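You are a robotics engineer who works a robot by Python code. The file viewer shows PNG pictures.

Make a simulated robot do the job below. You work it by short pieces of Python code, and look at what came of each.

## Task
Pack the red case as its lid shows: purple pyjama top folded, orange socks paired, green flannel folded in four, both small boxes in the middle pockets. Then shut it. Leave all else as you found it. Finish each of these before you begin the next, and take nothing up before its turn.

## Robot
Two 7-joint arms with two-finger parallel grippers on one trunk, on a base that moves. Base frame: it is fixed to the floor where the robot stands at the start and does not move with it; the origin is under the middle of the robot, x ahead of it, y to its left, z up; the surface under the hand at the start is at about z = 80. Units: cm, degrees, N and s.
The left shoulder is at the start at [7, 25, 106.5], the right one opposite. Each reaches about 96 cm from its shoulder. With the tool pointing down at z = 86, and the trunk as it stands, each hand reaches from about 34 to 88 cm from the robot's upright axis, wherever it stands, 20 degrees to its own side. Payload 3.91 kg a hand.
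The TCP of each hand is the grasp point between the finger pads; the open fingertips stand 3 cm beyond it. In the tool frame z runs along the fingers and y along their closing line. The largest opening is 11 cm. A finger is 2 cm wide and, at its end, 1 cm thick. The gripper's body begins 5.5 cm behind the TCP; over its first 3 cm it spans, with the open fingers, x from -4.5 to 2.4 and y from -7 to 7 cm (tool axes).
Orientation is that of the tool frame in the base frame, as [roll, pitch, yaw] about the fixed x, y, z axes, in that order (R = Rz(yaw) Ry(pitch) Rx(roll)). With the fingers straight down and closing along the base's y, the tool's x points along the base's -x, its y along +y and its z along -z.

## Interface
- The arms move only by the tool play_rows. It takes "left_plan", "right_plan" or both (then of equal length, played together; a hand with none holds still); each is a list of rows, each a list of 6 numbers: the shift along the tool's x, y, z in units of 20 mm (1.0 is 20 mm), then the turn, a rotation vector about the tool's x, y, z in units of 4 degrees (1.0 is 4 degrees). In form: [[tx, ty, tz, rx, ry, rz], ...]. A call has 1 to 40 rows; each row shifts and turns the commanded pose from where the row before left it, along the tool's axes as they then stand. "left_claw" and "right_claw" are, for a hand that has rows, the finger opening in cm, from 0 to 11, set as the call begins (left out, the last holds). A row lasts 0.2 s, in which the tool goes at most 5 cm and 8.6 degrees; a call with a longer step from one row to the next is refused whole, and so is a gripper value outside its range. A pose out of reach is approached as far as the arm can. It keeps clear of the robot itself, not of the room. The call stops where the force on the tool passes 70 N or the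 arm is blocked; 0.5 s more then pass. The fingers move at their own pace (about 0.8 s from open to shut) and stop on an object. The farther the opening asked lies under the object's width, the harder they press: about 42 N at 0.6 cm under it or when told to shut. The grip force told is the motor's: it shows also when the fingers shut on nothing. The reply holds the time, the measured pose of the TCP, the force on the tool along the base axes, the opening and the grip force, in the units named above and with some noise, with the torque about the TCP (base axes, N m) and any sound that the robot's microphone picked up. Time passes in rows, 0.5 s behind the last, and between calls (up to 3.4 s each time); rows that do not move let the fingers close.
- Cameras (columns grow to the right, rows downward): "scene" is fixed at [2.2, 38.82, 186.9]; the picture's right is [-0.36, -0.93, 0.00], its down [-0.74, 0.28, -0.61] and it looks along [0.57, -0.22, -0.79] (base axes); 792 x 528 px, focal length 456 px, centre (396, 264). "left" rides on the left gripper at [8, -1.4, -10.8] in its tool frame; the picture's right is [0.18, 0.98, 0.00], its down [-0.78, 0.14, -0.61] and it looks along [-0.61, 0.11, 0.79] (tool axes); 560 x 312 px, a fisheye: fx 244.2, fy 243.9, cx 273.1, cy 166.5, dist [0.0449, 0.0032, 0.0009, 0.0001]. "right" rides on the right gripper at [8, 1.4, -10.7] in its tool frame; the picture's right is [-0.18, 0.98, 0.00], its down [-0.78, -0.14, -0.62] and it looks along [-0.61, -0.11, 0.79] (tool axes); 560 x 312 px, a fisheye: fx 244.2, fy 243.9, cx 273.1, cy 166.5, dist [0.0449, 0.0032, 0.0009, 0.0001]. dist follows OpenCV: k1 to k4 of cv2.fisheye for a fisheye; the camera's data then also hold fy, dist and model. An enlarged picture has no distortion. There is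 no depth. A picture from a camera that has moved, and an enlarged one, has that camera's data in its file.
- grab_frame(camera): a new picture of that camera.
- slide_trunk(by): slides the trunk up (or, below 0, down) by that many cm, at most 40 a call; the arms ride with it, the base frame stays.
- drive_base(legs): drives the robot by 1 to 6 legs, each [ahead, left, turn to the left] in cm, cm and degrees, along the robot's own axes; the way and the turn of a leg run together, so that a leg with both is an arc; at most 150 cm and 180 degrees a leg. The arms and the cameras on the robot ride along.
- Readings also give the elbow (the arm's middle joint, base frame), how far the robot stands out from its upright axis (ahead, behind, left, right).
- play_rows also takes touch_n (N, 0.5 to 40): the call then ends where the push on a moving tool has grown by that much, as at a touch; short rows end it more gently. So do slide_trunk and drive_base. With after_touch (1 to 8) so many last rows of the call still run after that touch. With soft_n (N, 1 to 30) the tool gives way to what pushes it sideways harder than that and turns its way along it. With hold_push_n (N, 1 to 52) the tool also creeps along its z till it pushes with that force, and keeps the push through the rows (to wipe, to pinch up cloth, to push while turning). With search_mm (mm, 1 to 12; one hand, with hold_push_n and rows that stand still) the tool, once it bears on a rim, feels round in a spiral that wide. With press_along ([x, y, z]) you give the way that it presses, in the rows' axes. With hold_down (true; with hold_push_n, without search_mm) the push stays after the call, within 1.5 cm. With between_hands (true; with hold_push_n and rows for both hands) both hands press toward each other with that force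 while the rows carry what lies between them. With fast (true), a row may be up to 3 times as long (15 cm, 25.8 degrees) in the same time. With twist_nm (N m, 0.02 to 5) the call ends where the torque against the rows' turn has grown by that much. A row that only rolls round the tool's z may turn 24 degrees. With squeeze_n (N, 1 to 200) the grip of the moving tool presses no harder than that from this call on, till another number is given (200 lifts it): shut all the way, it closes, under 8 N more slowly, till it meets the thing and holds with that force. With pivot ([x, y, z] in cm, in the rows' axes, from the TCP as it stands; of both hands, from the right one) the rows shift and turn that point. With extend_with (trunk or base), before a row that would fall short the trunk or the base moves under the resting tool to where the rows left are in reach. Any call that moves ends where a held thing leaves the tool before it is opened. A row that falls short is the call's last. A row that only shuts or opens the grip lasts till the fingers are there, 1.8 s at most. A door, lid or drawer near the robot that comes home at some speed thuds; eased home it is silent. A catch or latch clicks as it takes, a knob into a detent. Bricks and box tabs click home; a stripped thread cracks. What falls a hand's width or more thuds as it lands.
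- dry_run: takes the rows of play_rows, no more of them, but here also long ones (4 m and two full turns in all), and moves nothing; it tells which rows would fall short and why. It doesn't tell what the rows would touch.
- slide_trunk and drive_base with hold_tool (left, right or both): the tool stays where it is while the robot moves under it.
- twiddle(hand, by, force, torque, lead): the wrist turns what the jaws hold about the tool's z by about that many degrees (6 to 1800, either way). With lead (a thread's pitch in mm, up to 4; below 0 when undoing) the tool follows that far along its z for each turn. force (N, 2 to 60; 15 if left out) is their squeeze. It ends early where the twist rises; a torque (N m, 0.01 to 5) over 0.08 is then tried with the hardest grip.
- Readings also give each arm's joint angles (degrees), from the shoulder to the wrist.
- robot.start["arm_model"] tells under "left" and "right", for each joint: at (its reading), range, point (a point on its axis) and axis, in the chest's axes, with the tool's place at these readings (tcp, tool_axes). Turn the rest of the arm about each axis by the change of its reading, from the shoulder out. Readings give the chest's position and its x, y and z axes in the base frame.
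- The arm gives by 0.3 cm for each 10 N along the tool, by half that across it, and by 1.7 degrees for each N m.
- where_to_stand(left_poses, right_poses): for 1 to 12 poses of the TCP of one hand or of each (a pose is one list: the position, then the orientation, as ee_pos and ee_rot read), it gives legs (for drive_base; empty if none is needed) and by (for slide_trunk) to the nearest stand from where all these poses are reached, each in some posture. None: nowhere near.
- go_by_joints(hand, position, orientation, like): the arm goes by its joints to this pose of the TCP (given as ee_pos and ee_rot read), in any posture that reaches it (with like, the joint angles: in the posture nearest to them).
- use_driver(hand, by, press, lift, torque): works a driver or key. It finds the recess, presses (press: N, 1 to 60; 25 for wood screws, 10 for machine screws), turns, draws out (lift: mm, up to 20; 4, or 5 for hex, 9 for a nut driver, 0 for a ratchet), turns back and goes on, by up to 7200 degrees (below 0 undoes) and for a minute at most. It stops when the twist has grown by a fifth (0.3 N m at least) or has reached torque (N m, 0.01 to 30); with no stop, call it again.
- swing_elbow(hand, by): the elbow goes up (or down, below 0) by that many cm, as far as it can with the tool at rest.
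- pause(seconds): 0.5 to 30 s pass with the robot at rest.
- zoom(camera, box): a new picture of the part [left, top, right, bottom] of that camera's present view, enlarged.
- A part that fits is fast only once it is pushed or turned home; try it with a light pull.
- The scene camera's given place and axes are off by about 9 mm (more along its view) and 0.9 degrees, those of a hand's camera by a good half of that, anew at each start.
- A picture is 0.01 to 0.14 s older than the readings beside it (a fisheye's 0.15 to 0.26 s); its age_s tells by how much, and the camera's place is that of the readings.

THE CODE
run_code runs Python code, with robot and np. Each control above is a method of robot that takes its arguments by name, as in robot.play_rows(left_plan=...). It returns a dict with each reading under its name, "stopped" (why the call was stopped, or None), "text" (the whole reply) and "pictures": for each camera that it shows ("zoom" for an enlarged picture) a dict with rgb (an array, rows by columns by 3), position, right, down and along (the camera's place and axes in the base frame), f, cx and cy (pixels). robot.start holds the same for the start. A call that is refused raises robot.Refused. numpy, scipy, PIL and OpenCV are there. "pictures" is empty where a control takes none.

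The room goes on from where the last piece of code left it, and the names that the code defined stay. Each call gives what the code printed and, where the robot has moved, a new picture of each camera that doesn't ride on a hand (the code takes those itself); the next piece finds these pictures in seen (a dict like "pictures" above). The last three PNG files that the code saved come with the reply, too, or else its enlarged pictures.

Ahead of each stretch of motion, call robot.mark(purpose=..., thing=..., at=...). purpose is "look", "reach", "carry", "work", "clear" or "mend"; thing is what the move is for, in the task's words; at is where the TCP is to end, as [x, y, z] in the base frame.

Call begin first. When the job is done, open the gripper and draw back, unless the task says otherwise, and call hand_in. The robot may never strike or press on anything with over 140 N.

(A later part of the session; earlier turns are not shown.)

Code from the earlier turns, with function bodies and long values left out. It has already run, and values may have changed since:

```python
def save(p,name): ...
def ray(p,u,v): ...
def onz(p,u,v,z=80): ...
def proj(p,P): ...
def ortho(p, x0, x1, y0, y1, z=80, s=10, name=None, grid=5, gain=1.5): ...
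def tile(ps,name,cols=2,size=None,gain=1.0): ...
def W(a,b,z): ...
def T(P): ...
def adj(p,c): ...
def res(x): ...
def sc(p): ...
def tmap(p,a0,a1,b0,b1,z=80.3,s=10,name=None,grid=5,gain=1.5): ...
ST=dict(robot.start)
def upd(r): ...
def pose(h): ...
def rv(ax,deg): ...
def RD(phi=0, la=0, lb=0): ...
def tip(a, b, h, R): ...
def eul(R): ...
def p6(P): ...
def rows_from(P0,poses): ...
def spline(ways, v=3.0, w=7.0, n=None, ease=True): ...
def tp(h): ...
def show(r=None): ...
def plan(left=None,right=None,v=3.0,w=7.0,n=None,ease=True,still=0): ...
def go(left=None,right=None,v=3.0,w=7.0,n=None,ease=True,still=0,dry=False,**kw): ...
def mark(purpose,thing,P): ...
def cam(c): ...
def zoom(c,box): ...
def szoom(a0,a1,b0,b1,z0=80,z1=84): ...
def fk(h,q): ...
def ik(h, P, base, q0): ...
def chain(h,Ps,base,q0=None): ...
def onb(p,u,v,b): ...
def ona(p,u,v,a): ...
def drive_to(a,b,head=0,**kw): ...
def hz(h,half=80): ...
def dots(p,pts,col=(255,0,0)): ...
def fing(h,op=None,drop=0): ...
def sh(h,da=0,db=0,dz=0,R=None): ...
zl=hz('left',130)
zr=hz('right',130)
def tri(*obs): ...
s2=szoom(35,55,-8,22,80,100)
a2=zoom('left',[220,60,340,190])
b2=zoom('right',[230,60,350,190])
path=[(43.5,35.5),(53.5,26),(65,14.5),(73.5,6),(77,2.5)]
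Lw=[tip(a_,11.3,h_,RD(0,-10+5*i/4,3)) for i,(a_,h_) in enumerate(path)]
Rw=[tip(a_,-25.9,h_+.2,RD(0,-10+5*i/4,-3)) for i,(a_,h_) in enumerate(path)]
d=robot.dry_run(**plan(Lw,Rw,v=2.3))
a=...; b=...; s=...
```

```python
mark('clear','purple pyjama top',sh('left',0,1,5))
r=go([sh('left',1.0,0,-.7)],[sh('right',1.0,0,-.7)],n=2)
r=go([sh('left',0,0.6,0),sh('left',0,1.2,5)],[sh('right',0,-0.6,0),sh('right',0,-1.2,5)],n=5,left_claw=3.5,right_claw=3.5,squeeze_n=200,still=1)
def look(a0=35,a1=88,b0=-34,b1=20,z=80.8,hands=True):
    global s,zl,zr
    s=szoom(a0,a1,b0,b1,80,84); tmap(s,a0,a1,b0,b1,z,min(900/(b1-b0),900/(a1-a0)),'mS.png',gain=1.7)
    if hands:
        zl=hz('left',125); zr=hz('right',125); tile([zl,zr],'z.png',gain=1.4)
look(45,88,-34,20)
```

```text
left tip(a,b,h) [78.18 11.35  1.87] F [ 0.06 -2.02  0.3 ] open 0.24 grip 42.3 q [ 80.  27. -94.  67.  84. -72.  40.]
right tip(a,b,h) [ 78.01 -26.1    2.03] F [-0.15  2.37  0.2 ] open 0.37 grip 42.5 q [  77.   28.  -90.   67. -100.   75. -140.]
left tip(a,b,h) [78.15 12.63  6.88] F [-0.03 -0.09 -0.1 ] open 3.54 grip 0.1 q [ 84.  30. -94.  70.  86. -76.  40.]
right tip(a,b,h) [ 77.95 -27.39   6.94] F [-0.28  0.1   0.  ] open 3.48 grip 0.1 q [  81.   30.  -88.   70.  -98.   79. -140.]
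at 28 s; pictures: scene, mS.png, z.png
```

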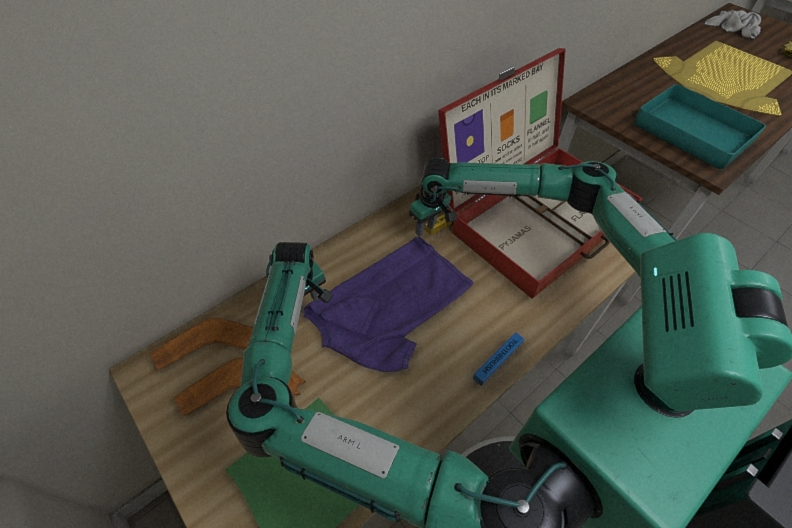

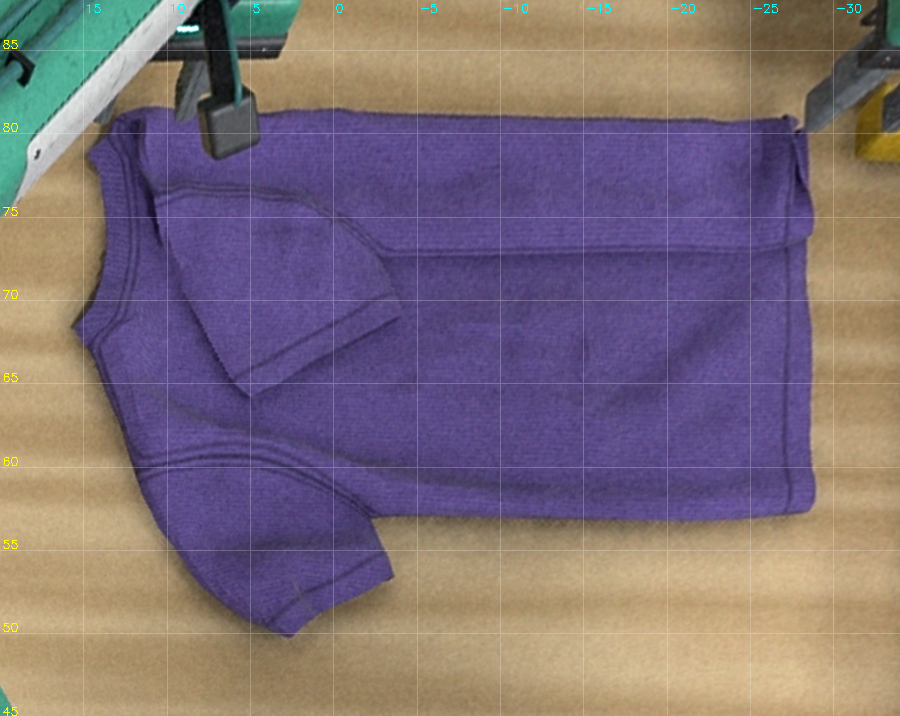

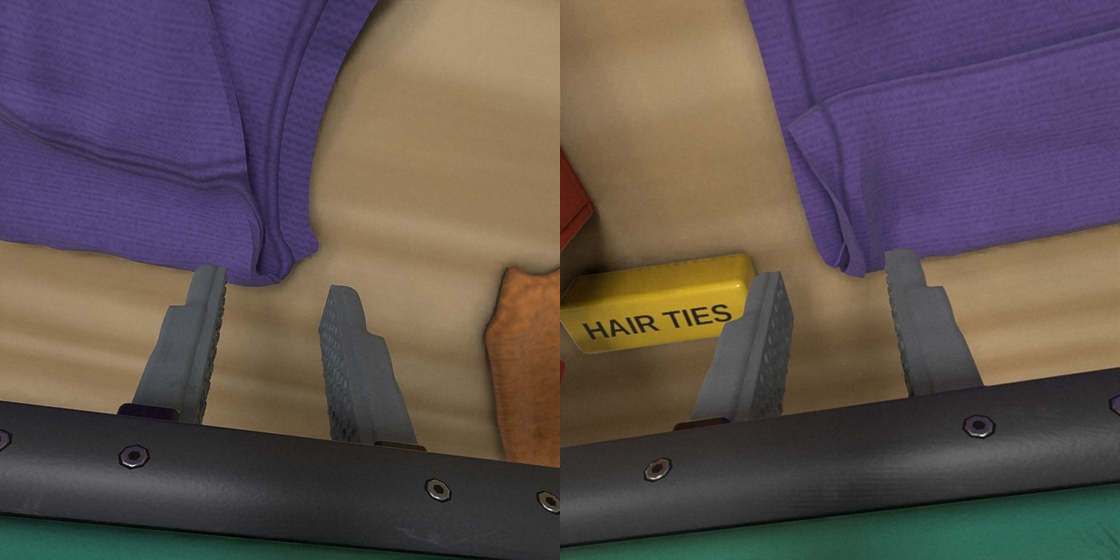

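```python
save(s,'s.png')
RN=RD(-90,-3,0)
Lw=[tip(66,11,11,RD(-35,-4,2)),tip(43,7,9,RN)]; Rw=[tip(68,-24,10,RD(-25,-4,-2)),tip(50,-21,6,RN)]
d=robot.dry_run(**plan(Lw,Rw,v=3.2)); print(d['text'])
if 'every row' in d['text']:
    mark('reach','purple pyjama top',tip(51,3,0,RN))
    r=go(Lw,Rw,v=3.2,left_claw=4.5,right_claw=3.2)
    r=drive_to(11.5,-11.5); show(r); print(ST['robot x, y, heading'],T(np.r_[ST['robot x, y, heading'][:2],0]))
    look(42,88,-34,20)
```

```text
every row is in reach
left tip(a,b,h) [42.92  7.02  8.98] F [ 0.13 -0.25  0.3 ] open 4.53 grip 0.0 q [  87.   43. -101.  135.   75.  -83.    3.]
right tip(a,b,h) [ 49.99 -20.83   6.06] F [-0.28  0.1  -0.1 ] open 3.17 grip 0.1 q [  72.   41.  -87.  122. -109.   89.   -8.]
left tip(a,b,h) [50.86  2.81  8.87] F [-0.22 -0.35  0.1 ] open 4.53 grip 0.0 q [  87.   43. -101.  135.   75.  -83.    3.]
right tip(a,b,h) [ 57.88 -25.09   6.  ] F [0.25 0.44 0.3 ] open 3.17 grip 0.0 q [  72.   41.  -87.  122. -109.   89.   -8.]
[15.12, -7.43, 18.7] [ 11.96 -11.86   0.  ]
at 33 s; pictures: scene, s.png, mS.png, z.png
```

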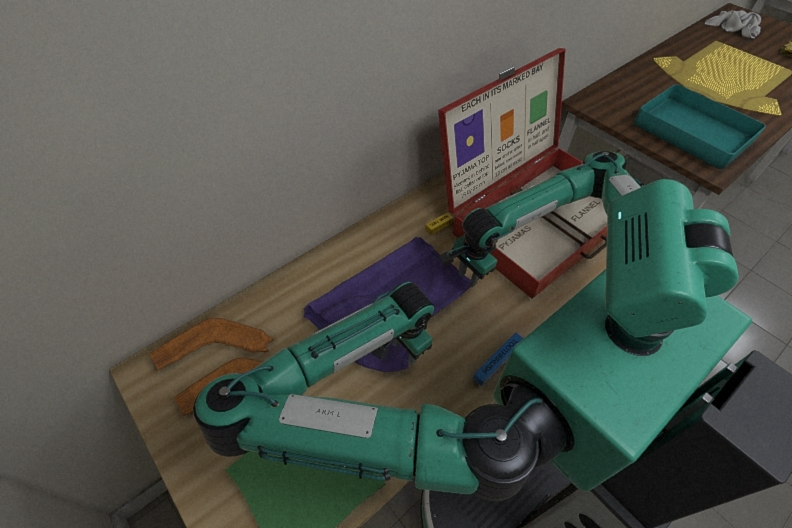

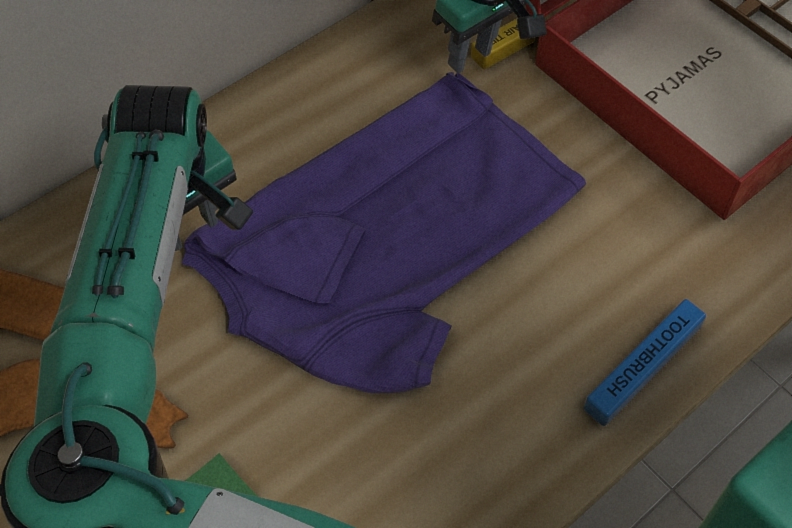

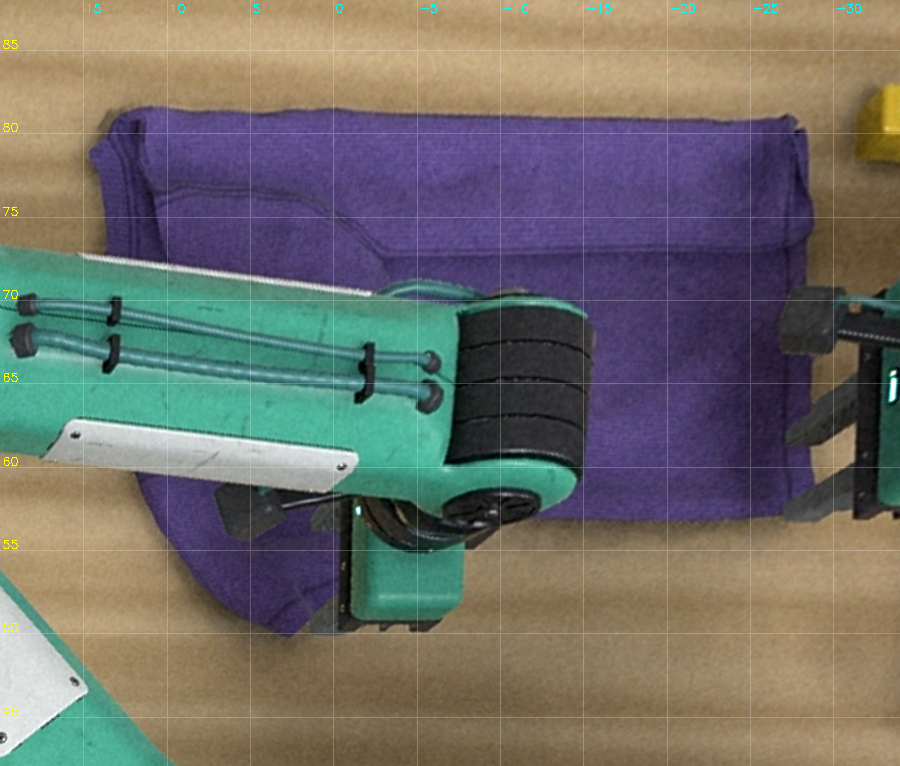

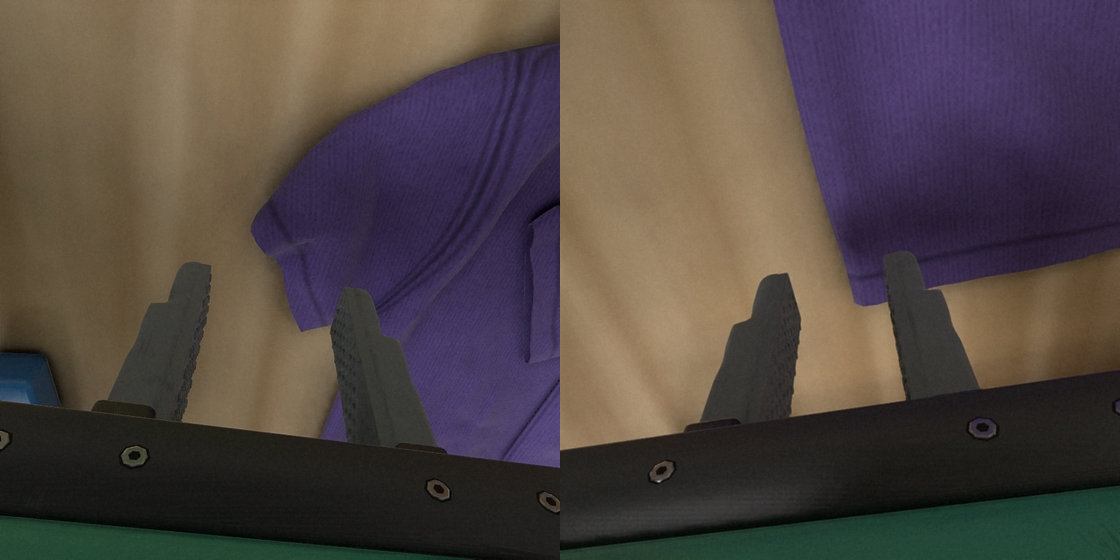

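```python
so=szoom(45,88,-34,20,80,84)
print(tri((zl,258,243),(so,429,384)),tri((zl,302,331),(so,451,326)),tri((zl,528,222),(so,329,303)),tri((zl,528,362),(so,363,228)),tri((zr,296,304),(so,584,181)),tri((zl,510,48),(so,305,370)))
a=zoom('left',[200,20,420,200]); tile([a,tmap(zl,45,70,-10,16,81,20,grid=0)],'z.png',gain=1.5)
```

```text
[50.06  2.11  0.69  0.6 ] [53.68 -3.8   0.31  0.17] [64.16  4.87  0.62  0.07] [69.59 -4.23  0.3   0.04] [ 58.23 -29.26  -0.6    0.12] [59.72 11.6  -0.02  0.05]
at 33 s; pictures: z.png
```

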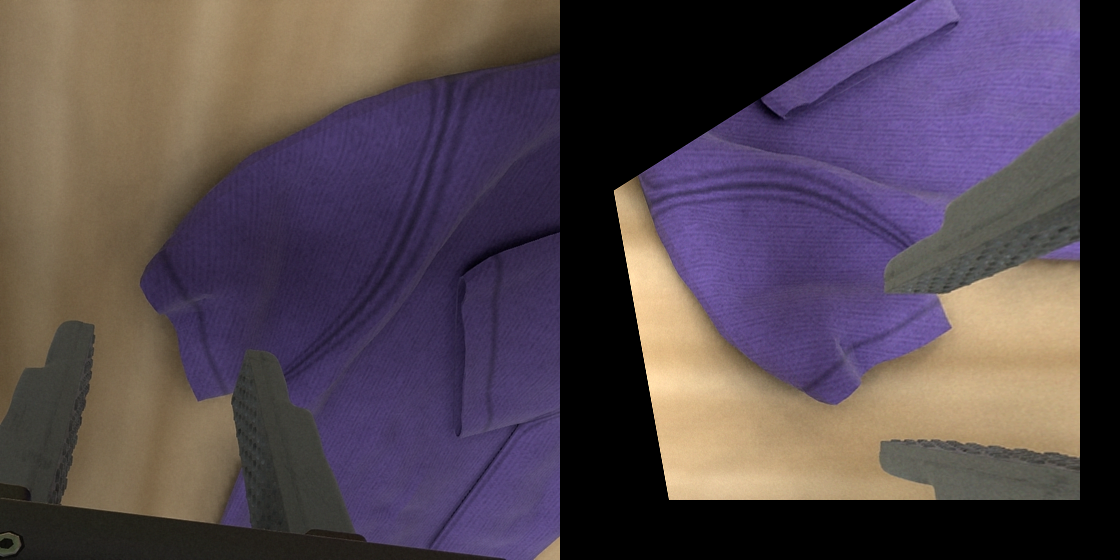

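```python
def pinch(thing,L=None,R=None,Lshift=(0,0),Rshift=(0,0),via=None,push=5,h0=1.0,v=3.0,close=True,**kw):
    # L,R = (a,b,Rmat)
    tg={h:x for h,x in(('left',L),('right',R)) if x is not None}
    x=next(iter(tg.values())); mark('reach',thing,tip(x[0],x[1],0,x[2]))
    ways={h:(via[h] if via else [])+[tip(x[0],x[1],h0,x[2])] for h,x in tg.items()}
    r=go(**ways,v=v,**kw)
    if r.get('stopped'): return r
    r=upd(robot.play_rows(**{h+'_plan':[[0.]*6]*6 for h in tg},hold_push_n=push)); show(r)
    if close: return shut(thing,list(tg),Lshift,Rshift,push)
def shut(thing,hs,Lshift=(0,0),Rshift=(0,0),push=5):
    ss=dict(left=Lshift,right=Rshift); mark('work',thing,sh(hs[0],*ss[hs[0]]))
    return go(**{h:[sh(h,*ss[h])] for h in hs},n=3,still=3,hold_push_n=push,squeeze_n=45,**{h+'_claw':0 for h in hs})
r=pinch('purple pyjama top',L=(51.3,3.4,RN),R=(58.1,-25.5,RN),Lshift=(.8,0),Rshift=(.8,0))
look(42,88,-34,20)
```

```text
left tip(a,b,h) [51.17  3.53  1.06] F [0.03 0.09 0.  ] open 4.53 grip 0.0 q [  78.   43. -106.  131.   64.  -78.    2.]
right tip(a,b,h) [ 58.02 -25.45   1.08] F [-0.41 -0.28  0.3 ] open 3.17 grip 0.1 q [  68.   41.  -90.  120. -115.   85.  -11.]
left tip(a,b,h) [51.25  3.45  0.04] F [-0.19 -0.25  1.1 ] open 4.53 grip 0.1 q [  77.   43. -107.  130.   63.  -77.    2.]
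right tip(a,b,h) [ 58.07 -25.44   0.28] F [-0.76 -1.01  5.6 ] open 3.17 grip 0.1 q [  67.   41.  -90.  119. -116.   84.  -11.]
left tip(a,b,h) [52.03  3.49  0.11] F [-0.98 -0.09  3.6 ] open 0.29 grip 41.5 q [  78.   43. -106.  129.   63.  -77.    1.]
right tip(a,b,h) [ 58.8  -25.42   0.35] F [-1.55  0.1   5.1 ] open 0.22 grip 42.4 q [  68.   41.  -90.  118. -115.   84.  -12.]
at 37 s; pictures: scene, mS.png, z.png
```

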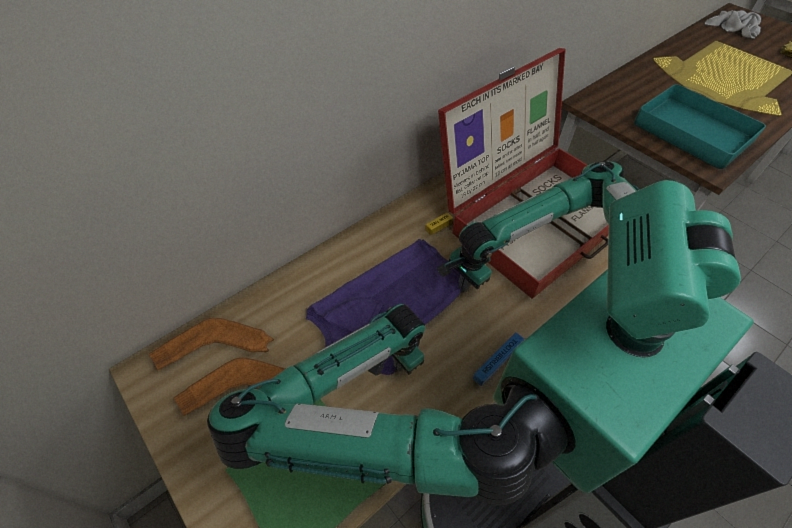

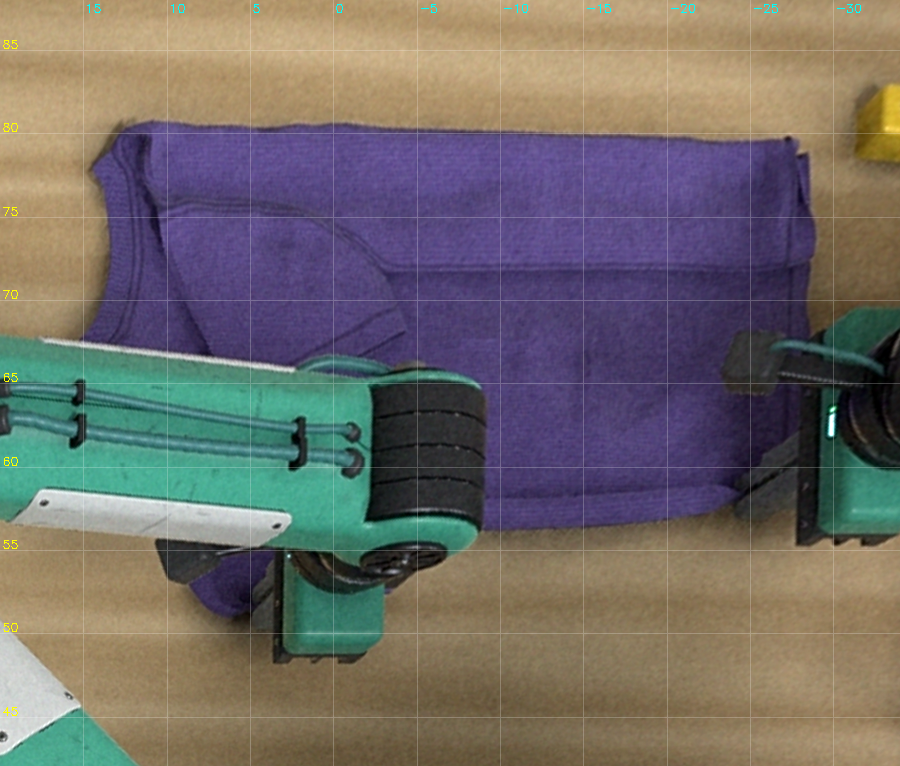

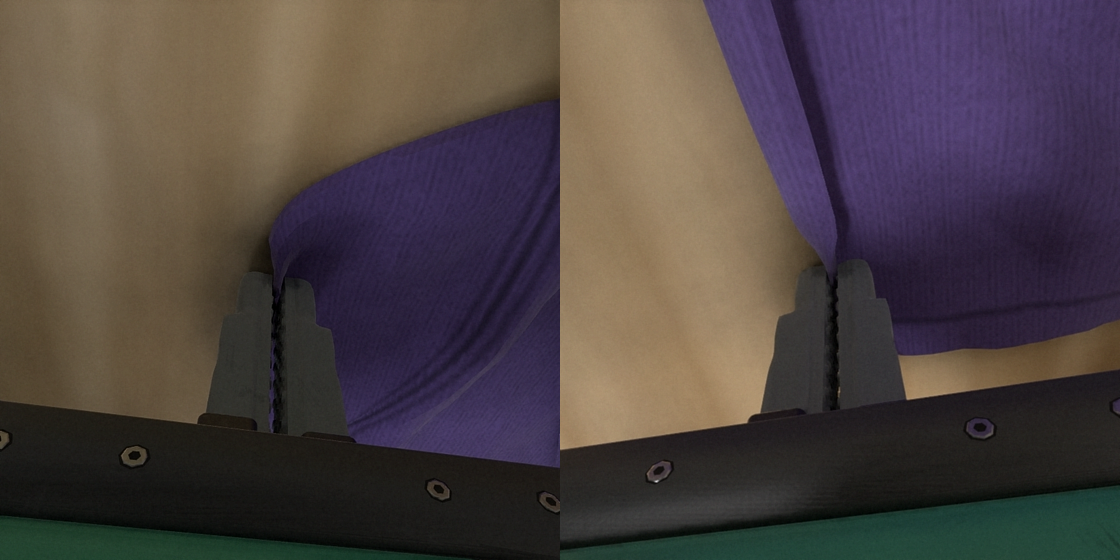

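```python
les=[0,8,17,25,30]
Lp=[(53.5,5.5),(59.5,9.8),(66.5,9),(71.8,4.5),(73.3,2.2)]; Rp=[(59.2,2.2),(60.8,3.6),(63,3.8),(64.8,2.9),(65.3,2.0)]
Lw=[tip(a_,3.5,h_,RD(-90,l,0)) for (a_,h_),l in zip(Lp,les)]; Rw=[tip(a_,-25.5,h_,RD(-90,l,0)) for (a_,h_),l in zip(Rp,les)]
d=robot.dry_run(**plan(Lw,Rw,v=2.2,w=5)); print(d['text'])
if 'every row' in d['text']:
    mark('work','purple pyjama top',Lw[-1])
    r=go(Lw,Rw,v=2.2,w=5,still=1)
    look(50,88,-34,20)
```

```text
every row is in reach
left tip(a,b,h) [73.33  3.42  1.87] F [-0.16 -0.47  0.1 ] open 0.26 grip 42.0 q [ 79.  21. -97.  62. 106. -98. -49.]
right tip(a,b,h) [ 65.38 -25.56   1.87] F [0.   0.32 0.3 ] open 0.22 grip 41.9 q [ 70.  29. -85.  82. -82. 101. -36.]
at 42 s; pictures: scene, mS.png, z.png
```

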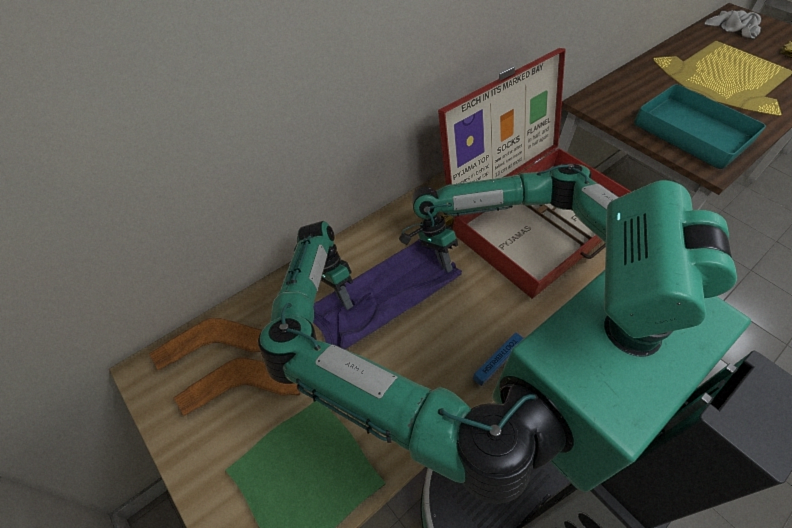

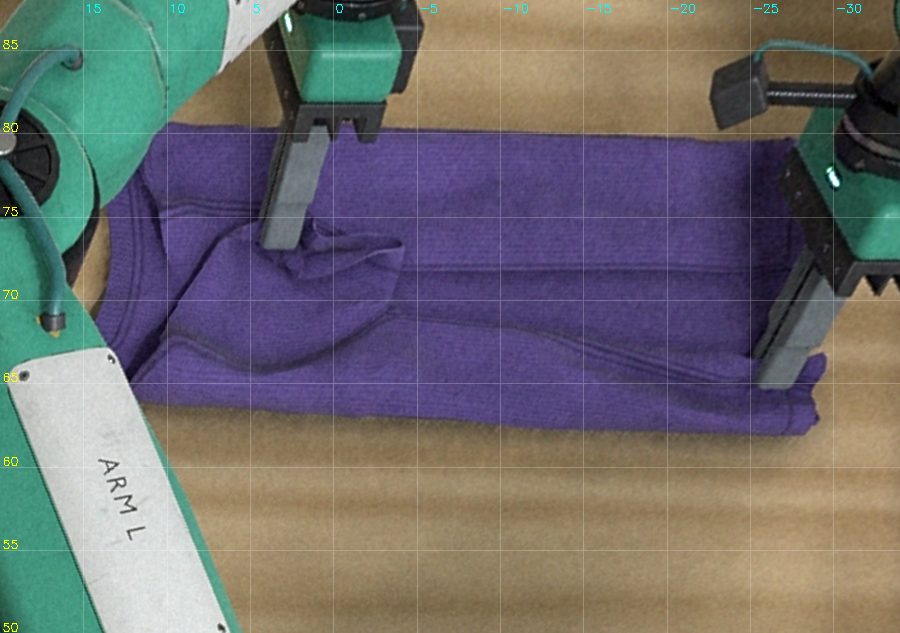

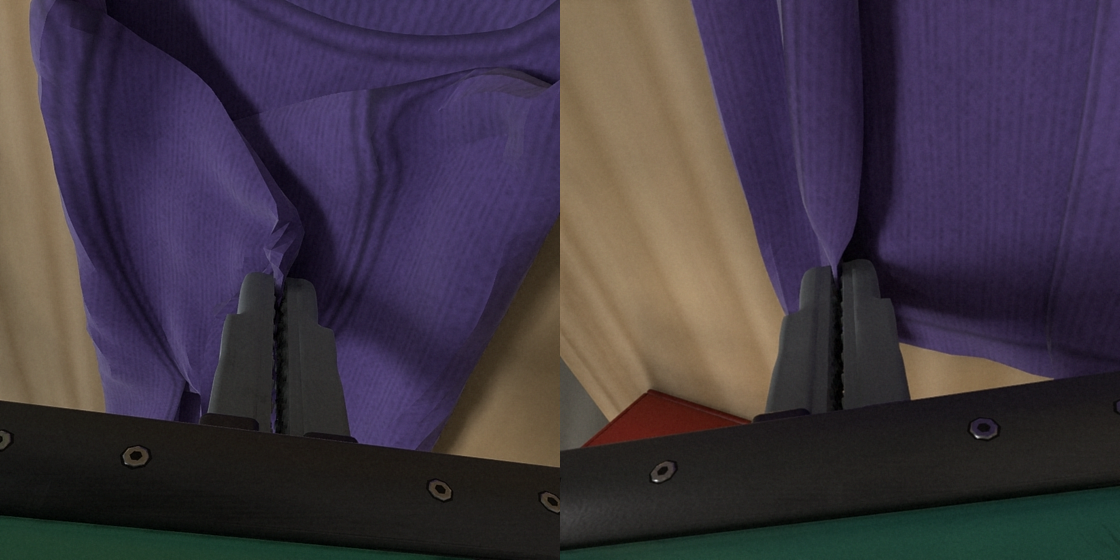

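```python
mark('work','purple pyjama top',sh('left',-1.6,0,0))
r=go([sh('left',-1.6,0,-.1)],[sh('right',0,0,-.2)],n=3)
mark('clear','purple pyjama top',sh('left',4,0,7))
r=go([sh('left',.3,0,.4),sh('left',4,0,7,RD(-90,15,0))],[sh('right',.3,0,.4),sh('right',4,0,7,RD(-90,15,0))],v=1.8,w=5,left_claw=2.6,right_claw=2.6,squeeze_n=200,still=1)
look(50,88,-34,20)
```

```text
left tip(a,b,h) [71.76  3.44  1.77] F [ 0.06 -0.13  0.1 ] open 0.26 grip 42.1 q [ 79.  23. -97.  66. 106. -97. -47.]
right tip(a,b,h) [ 65.36 -25.58   1.72] F [-0.57  0.19  0.5 ] open 0.22 grip 42.1 q [ 70.  29. -85.  82. -82. 100. -36.]
left tip(a,b,h) [75.78  3.42  8.71] F [-0.09  0.03  0.  ] open 2.57 grip 0.0 q [ 86.  26. -96.  75. 100. -91. -42.]
right tip(a,b,h) [ 69.42 -25.54   8.67] F [-0.13  0.25  0.4 ] open 2.64 grip 0.2 q [ 77.  31. -83.  89. -89.  98. -32.]
at 45 s; pictures: scene, mS.png, z.png
```

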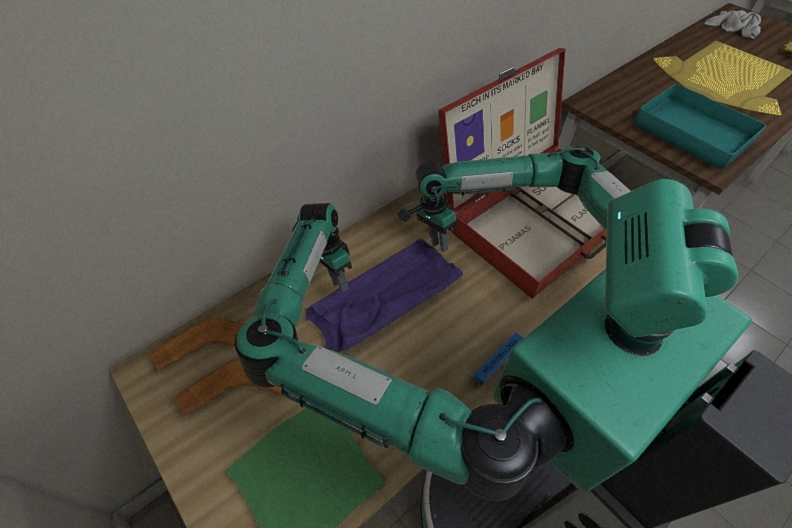

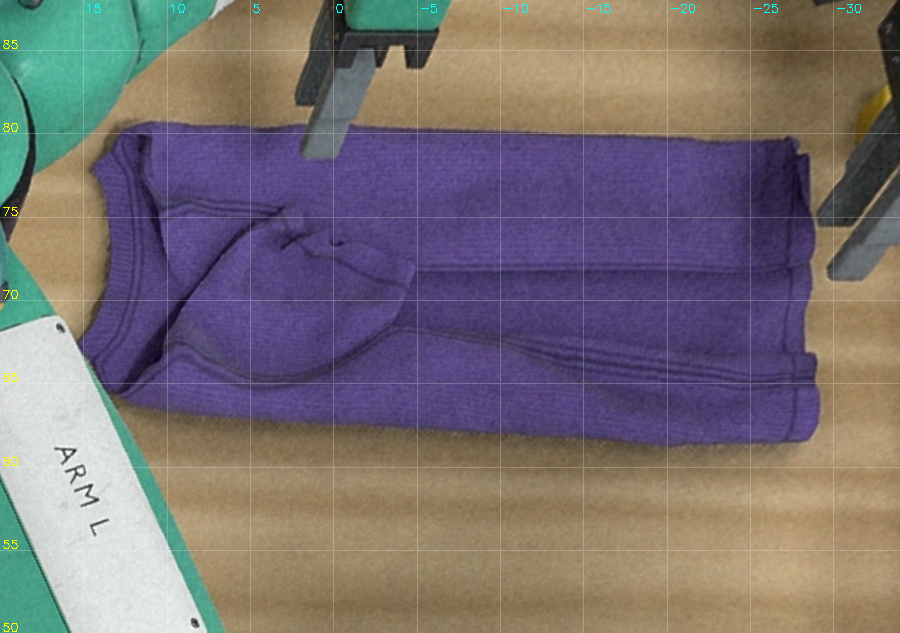

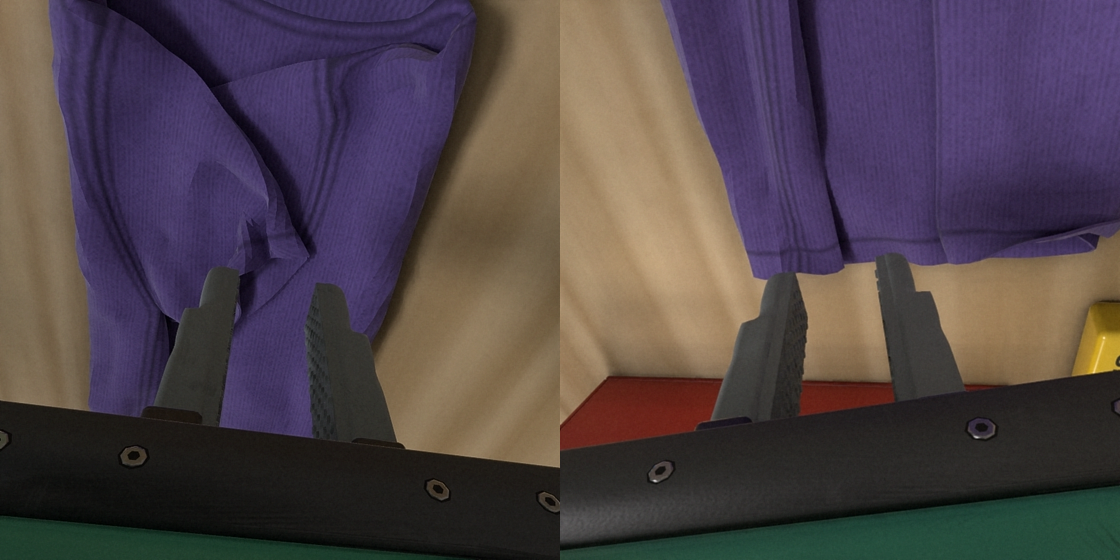

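```python
def HL(lb=0,la=7): return RD(-180,la,lb)
def HR(lb=0,la=-7): return RD(-180,la,lb)
Lw=[tip(78,-10,8,RD(-150,10,0)),tip(77.8,-26,4.5,HL(-2)),tip(77.8,-27.4,1,HL(-3))]; Rw=[tip(64,-27,7,RD(-150,0,-2)),tip(63.5,-27.8,4,HR(-3)),tip(63.5,-27.8,1,HR(-3))]
fold=[(-25.5,7,0),(-17,15,8),(-5,17,16),(5,11,24),(10.5,4.5,30),(11.3,2.5,30)]
Lf=[tip(77.8+1.3*i/5,b_,h_,HL(l)) for i,(b_,h_,l) in enumerate(fold)]; Rf=[tip(63.5+1.3*i/5,b_,h_,HR(l)) for i,(b_,h_,l) in enumerate(fold)]
pl=plan(Lw+Lf,Rw+Rf,v=4.2,w=8); print(len(pl['left_plan'])); print(robot.dry_run(**{k:x[:40] for k,x in pl.items()})['text'])
base=(12,-11.9,0,118.5); chain('left',Lw+Lf,base); chain('right',Rw+Rf,base)
```

```text
29
right hand would fall short: row 27, 28, 29 (row 27: joint 2 at its end (1 is at the shoulder); short by 2.9 cm and 2.0 degrees; no clear posture reaches the last pose from here; it does with the base 7.1 cm ahead and 7.1 to the left; it does with the tool turned by [28.0, 9.0, 4.0] degrees about the base axes; with extend_with the robot looks for a place from which the rows are in reach)
left [ 78.52 -10.    91.05] [ 85.  10. -95.  63.  96. -88. -97.] err 0.00
left [ 78.17 -26.1   87.58] [  81.  -15.  -97.   36.   93.  -86. -129.] err 0.00
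left [ 78.17 -27.56  84.07] [  76.  -21.  -91.   25.   84.  -87. -133.] err 0.09
left [ 78.17 -25.5   90.08] [  80.  -12.  -88.   41.   86.  -90. -127.] err 0.00
left [ 78.42 -16.58  98.05] [  83.    6.  -81.   63.   91.  -91. -123.] err 0.00
left [78.67 -4.17 99.96] [  81.   24.  -76.   76.   95.  -90. -128.] err 0.00
left [78.91  6.22 93.82] [  73.   36.  -73.   77.   98.  -84. -141.] err 0.00
left [79.16 12.   87.18] [  65.   40.  -71.   72.  102.  -79. -153.] err 0.00
left [79.42 12.8  85.18] [  64.   40.  -71.   69.  101.  -78. -156.] err 0.00
right [ 64.  -27.1  90.1] [  69.   40.  -79.  111. -105.   91.   38.] err 0.00
right [ 63.13 -27.96  87.07] [  62.   43.  -77.  115. -116.   88.   69.] err 0.00
right [ 63.13 -27.96  84.07] [  60.   43.  -78.  114. -119.   85.   68.] err 0.00
right [ 63.13 -25.5   90.08] [  66.   39.  -77.  115. -115.   94.   73.] err 0.00
right [ 63.4  -16.58  98.05] [  76.   22.  -77.  109. -108.  109.   83.] err 0.00
right [63.67 -4.17 99.96] [  82.    1.  -83.   90. -105.  113.   87.] err 0.00
right [63.95  6.22 93.82] [  80.  -18.  -90.   65. -109.  112.   83.] err 0.00
right [64.22 12.   87.18] [  71.  -21.  -90.   60. -120.  110.   81.] err 5.27
right [64.48 12.8  85.18] [  69.  -21.  -90.   59. -122.  109.   80.] err 6.09
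at 45 s; pictures: scene
```

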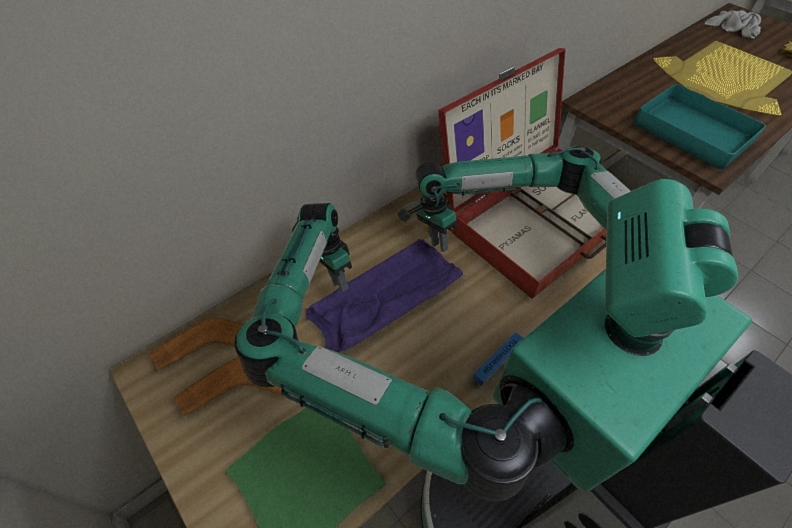

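```python
fold=[(-25.5,7,0),(-17,15,3),(-5,17,7),(5,11,11),(10.5,4.5,14),(11.3,2.5,14)]
Lf=[tip(77.8+1.3*i/5,b_,h_,HL(l)) for i,(b_,h_,l) in enumerate(fold)]; Rf=[tip(63.5+1.3*i/5,b_,h_,HR(l)) for i,(b_,h_,l) in enumerate(fold)]
Lw=[tip(78,-12,7.5,RD(-155,8,0)),tip(77.6,-27.2,3.5,HL(-2,5))]; Rw=[tip(64,-27,6.5,RD(-155,-2,-2)),tip(63.5,-27.6,3.5,HR(-3,-8))]
pl=plan(Lw+[tip(77.6,-27.2,0,HL(-2,5))]+Lf,Rw+[tip(63.5,-27.6,0,HR(-3,-8))]+Rf,v=4.2,w=8); d=robot.dry_run(**pl); print(d['text'])
if 'every row' in d['text']:
    mark('reach','purple pyjama top',tip(77.6,-27.2,0,HL()))
    r=go(Lw,Rw,v=3,left_claw=3.6,right_claw=3.6,still=1)
    zl=hz('left'); zr=hz('right')
    tile([dots(zl,fing('left',drop=3.3)),dots(zr,fing('right',drop=3.3))],'z.png',gain=1.5)
```

```text
every row is in reach
left tip(a,b,h) [ 77.64 -27.16   3.72] F [-0.16 -0.16  0.  ] open 3.56 grip 0.0 q [  81.  -16.  -96.   38.   90.  -85. -126.]
right tip(a,b,h) [ 63.49 -27.66   3.52] F [-0.09  0.35  0.2 ] open 3.63 grip 0.1 q [  66.   44.  -82.  116. -116.   84.   72.]
at 49 s; pictures: scene, z.png
```

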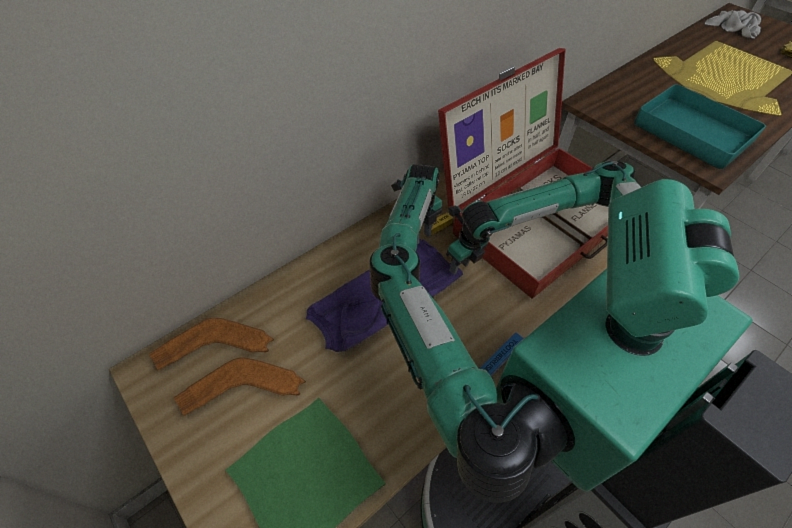

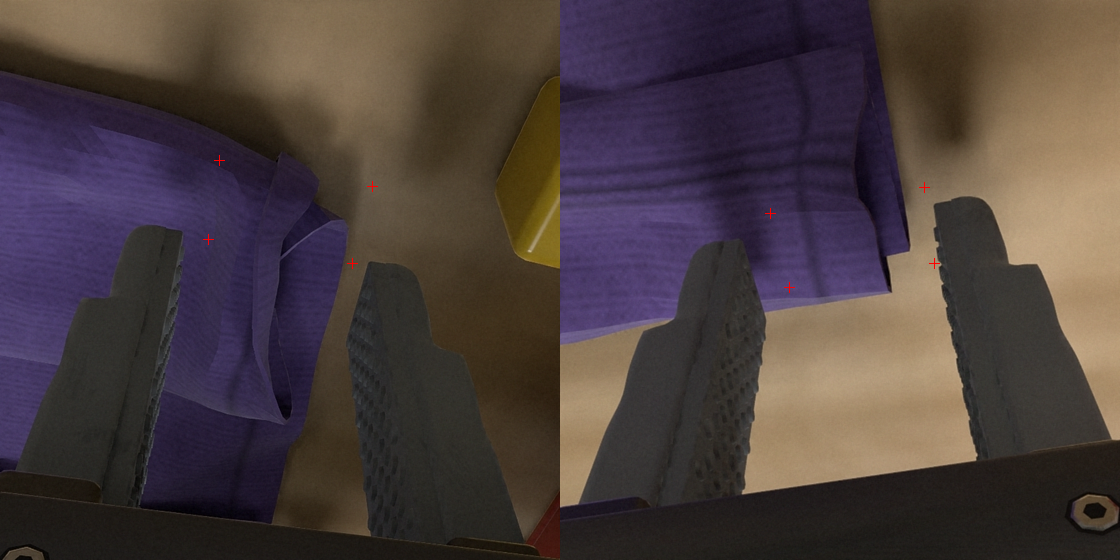

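```python
r=pinch('purple pyjama top',L=(77.3,-27.5,HL(-3,5)),R=(63.5,-27.7,HR(-3,-8)),Lshift=(0,.9),Rshift=(0,.9),left_claw=4.1,right_claw=4.1,h0=.8)
zl=hz('left',100); zr=hz('right',100); tile([zl,zr],'z.png',gain=1.5); look(50,88,-34,20,hands=False)
```

```text
left tip(a,b,h) [ 77.34 -27.56   0.88] F [-0.03 -0.09  0.4 ] open 4.07 grip 0.0 q [  78.  -18.  -97.   34.   89.  -84. -128.]
right tip(a,b,h) [ 63.48 -27.67   0.76] F [-0.22 -0.03  0.8 ] open 4.14 grip 0.1 q [  64.   44.  -84.  115. -119.   82.   71.]
left tip(a,b,h) [ 77.26 -27.53   0.54] F [ 0.28 -0.1   3.5 ] open 4.07 grip 0.5 q [  78.  -18.  -98.   33.   88.  -84. -128.]
right tip(a,b,h) [ 63.54 -27.63   0.49] F [-1.08 -1.01  5.1 ] open 4.11 grip 0.0 q [  64.   44.  -84.  115. -119.   81.   71.]
left tip(a,b,h) [ 77.28 -26.65   0.6 ] F [-0.7  -1.45  5.5 ] open 0.46 grip 41.8 q [  78.  -16.  -97.   36.   88.  -84. -127.]
right tip(a,b,h) [ 63.5  -26.87   0.59] F [-0.1  -1.23  5.1 ] open 0.4 grip 42.4 q [  64.   43.  -84.  114. -120.   82.   72.]
at 53 s; pictures: scene, z.png, mS.png
```

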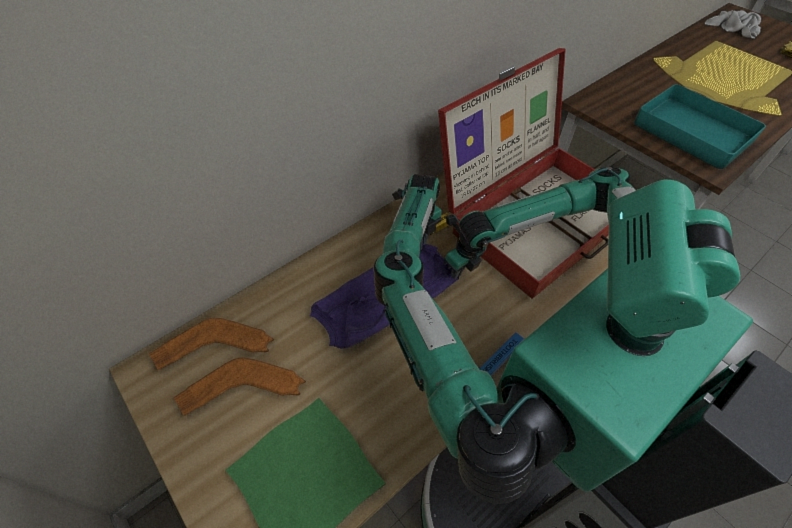

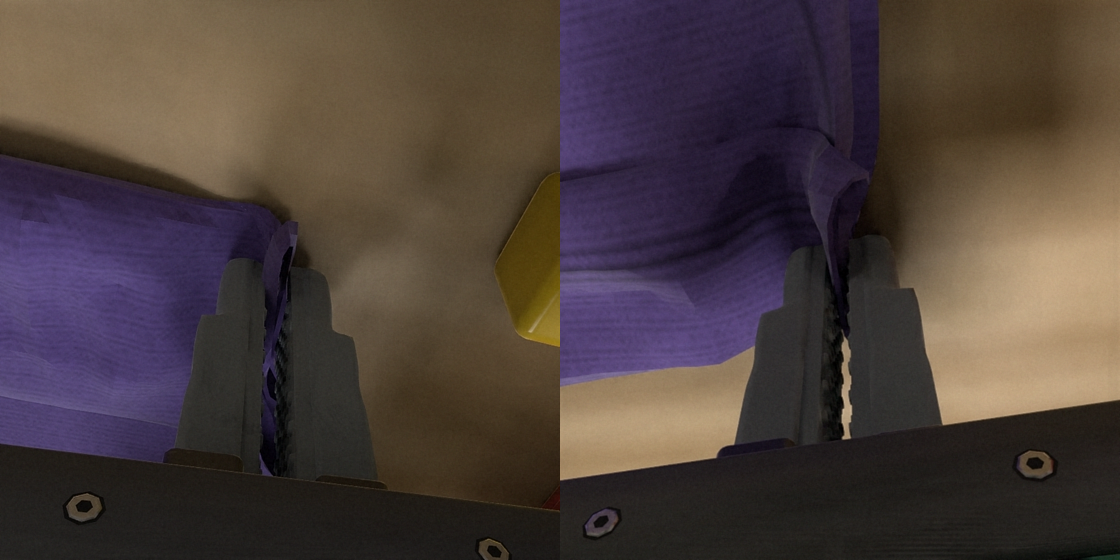

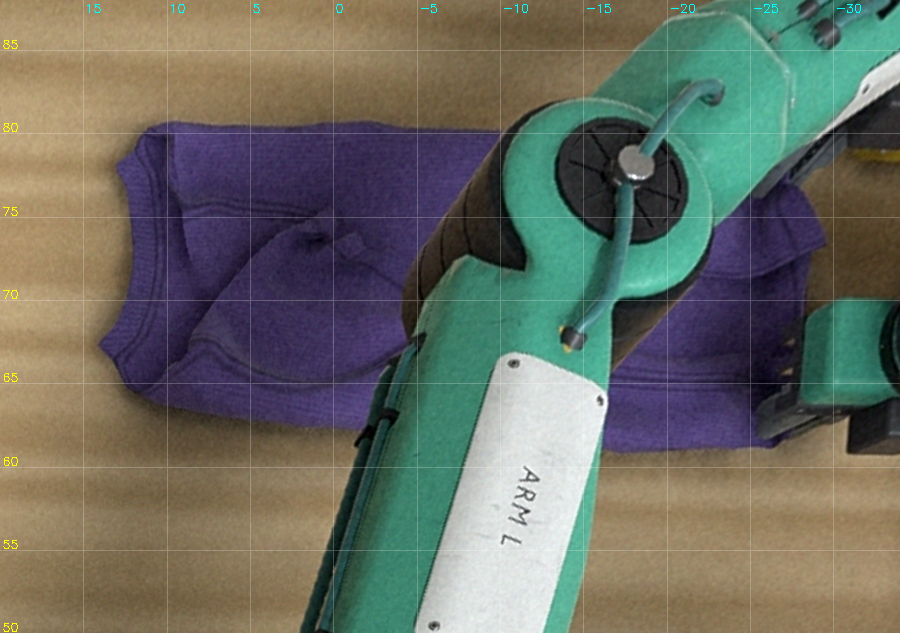

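```python
fold=[(-25.3,6.5,0),(-18,13.5,3),(-7,15.3,7),(2.5,10.5,11),(7,5.5,14)]
Lf=[tip(77.3+1.3*(i+1)/5,b_,h_,HL(l,5)) for i,(b_,h_,l) in enumerate(fold)]; Rf=[tip(63.5+1.1*(i+1)/5,b_,h_,HR(l,-8)) for i,(b_,h_,l) in enumerate(fold)]
mark('work','purple pyjama top',Lf[-1])
r=go(Lf,Rf,v=2.5,still=1)
zl=hz('left',125); zr=hz('right',125); tile([zl,zr],'z.png',gain=1.5); look(52,88,-24,22,hands=False); tile([s],'s.png',cols=1,gain=1.6)
```

```text
left tip(a,b,h) [78.52  7.03  5.21] F [-0.03 -0.09  0.  ] open 0.46 grip 42.1 q [  77.   36.  -87.   78.   95.  -78. -139.]
right tip(a,b,h) [64.68  7.17  5.5 ] F [0.   0.32 0.2 ] open 0.37 grip 42.4 q [  80.  -15.  -96.   69. -108.   97.   86.]
at 59 s; pictures: scene, z.png, mS.png, s.png
```

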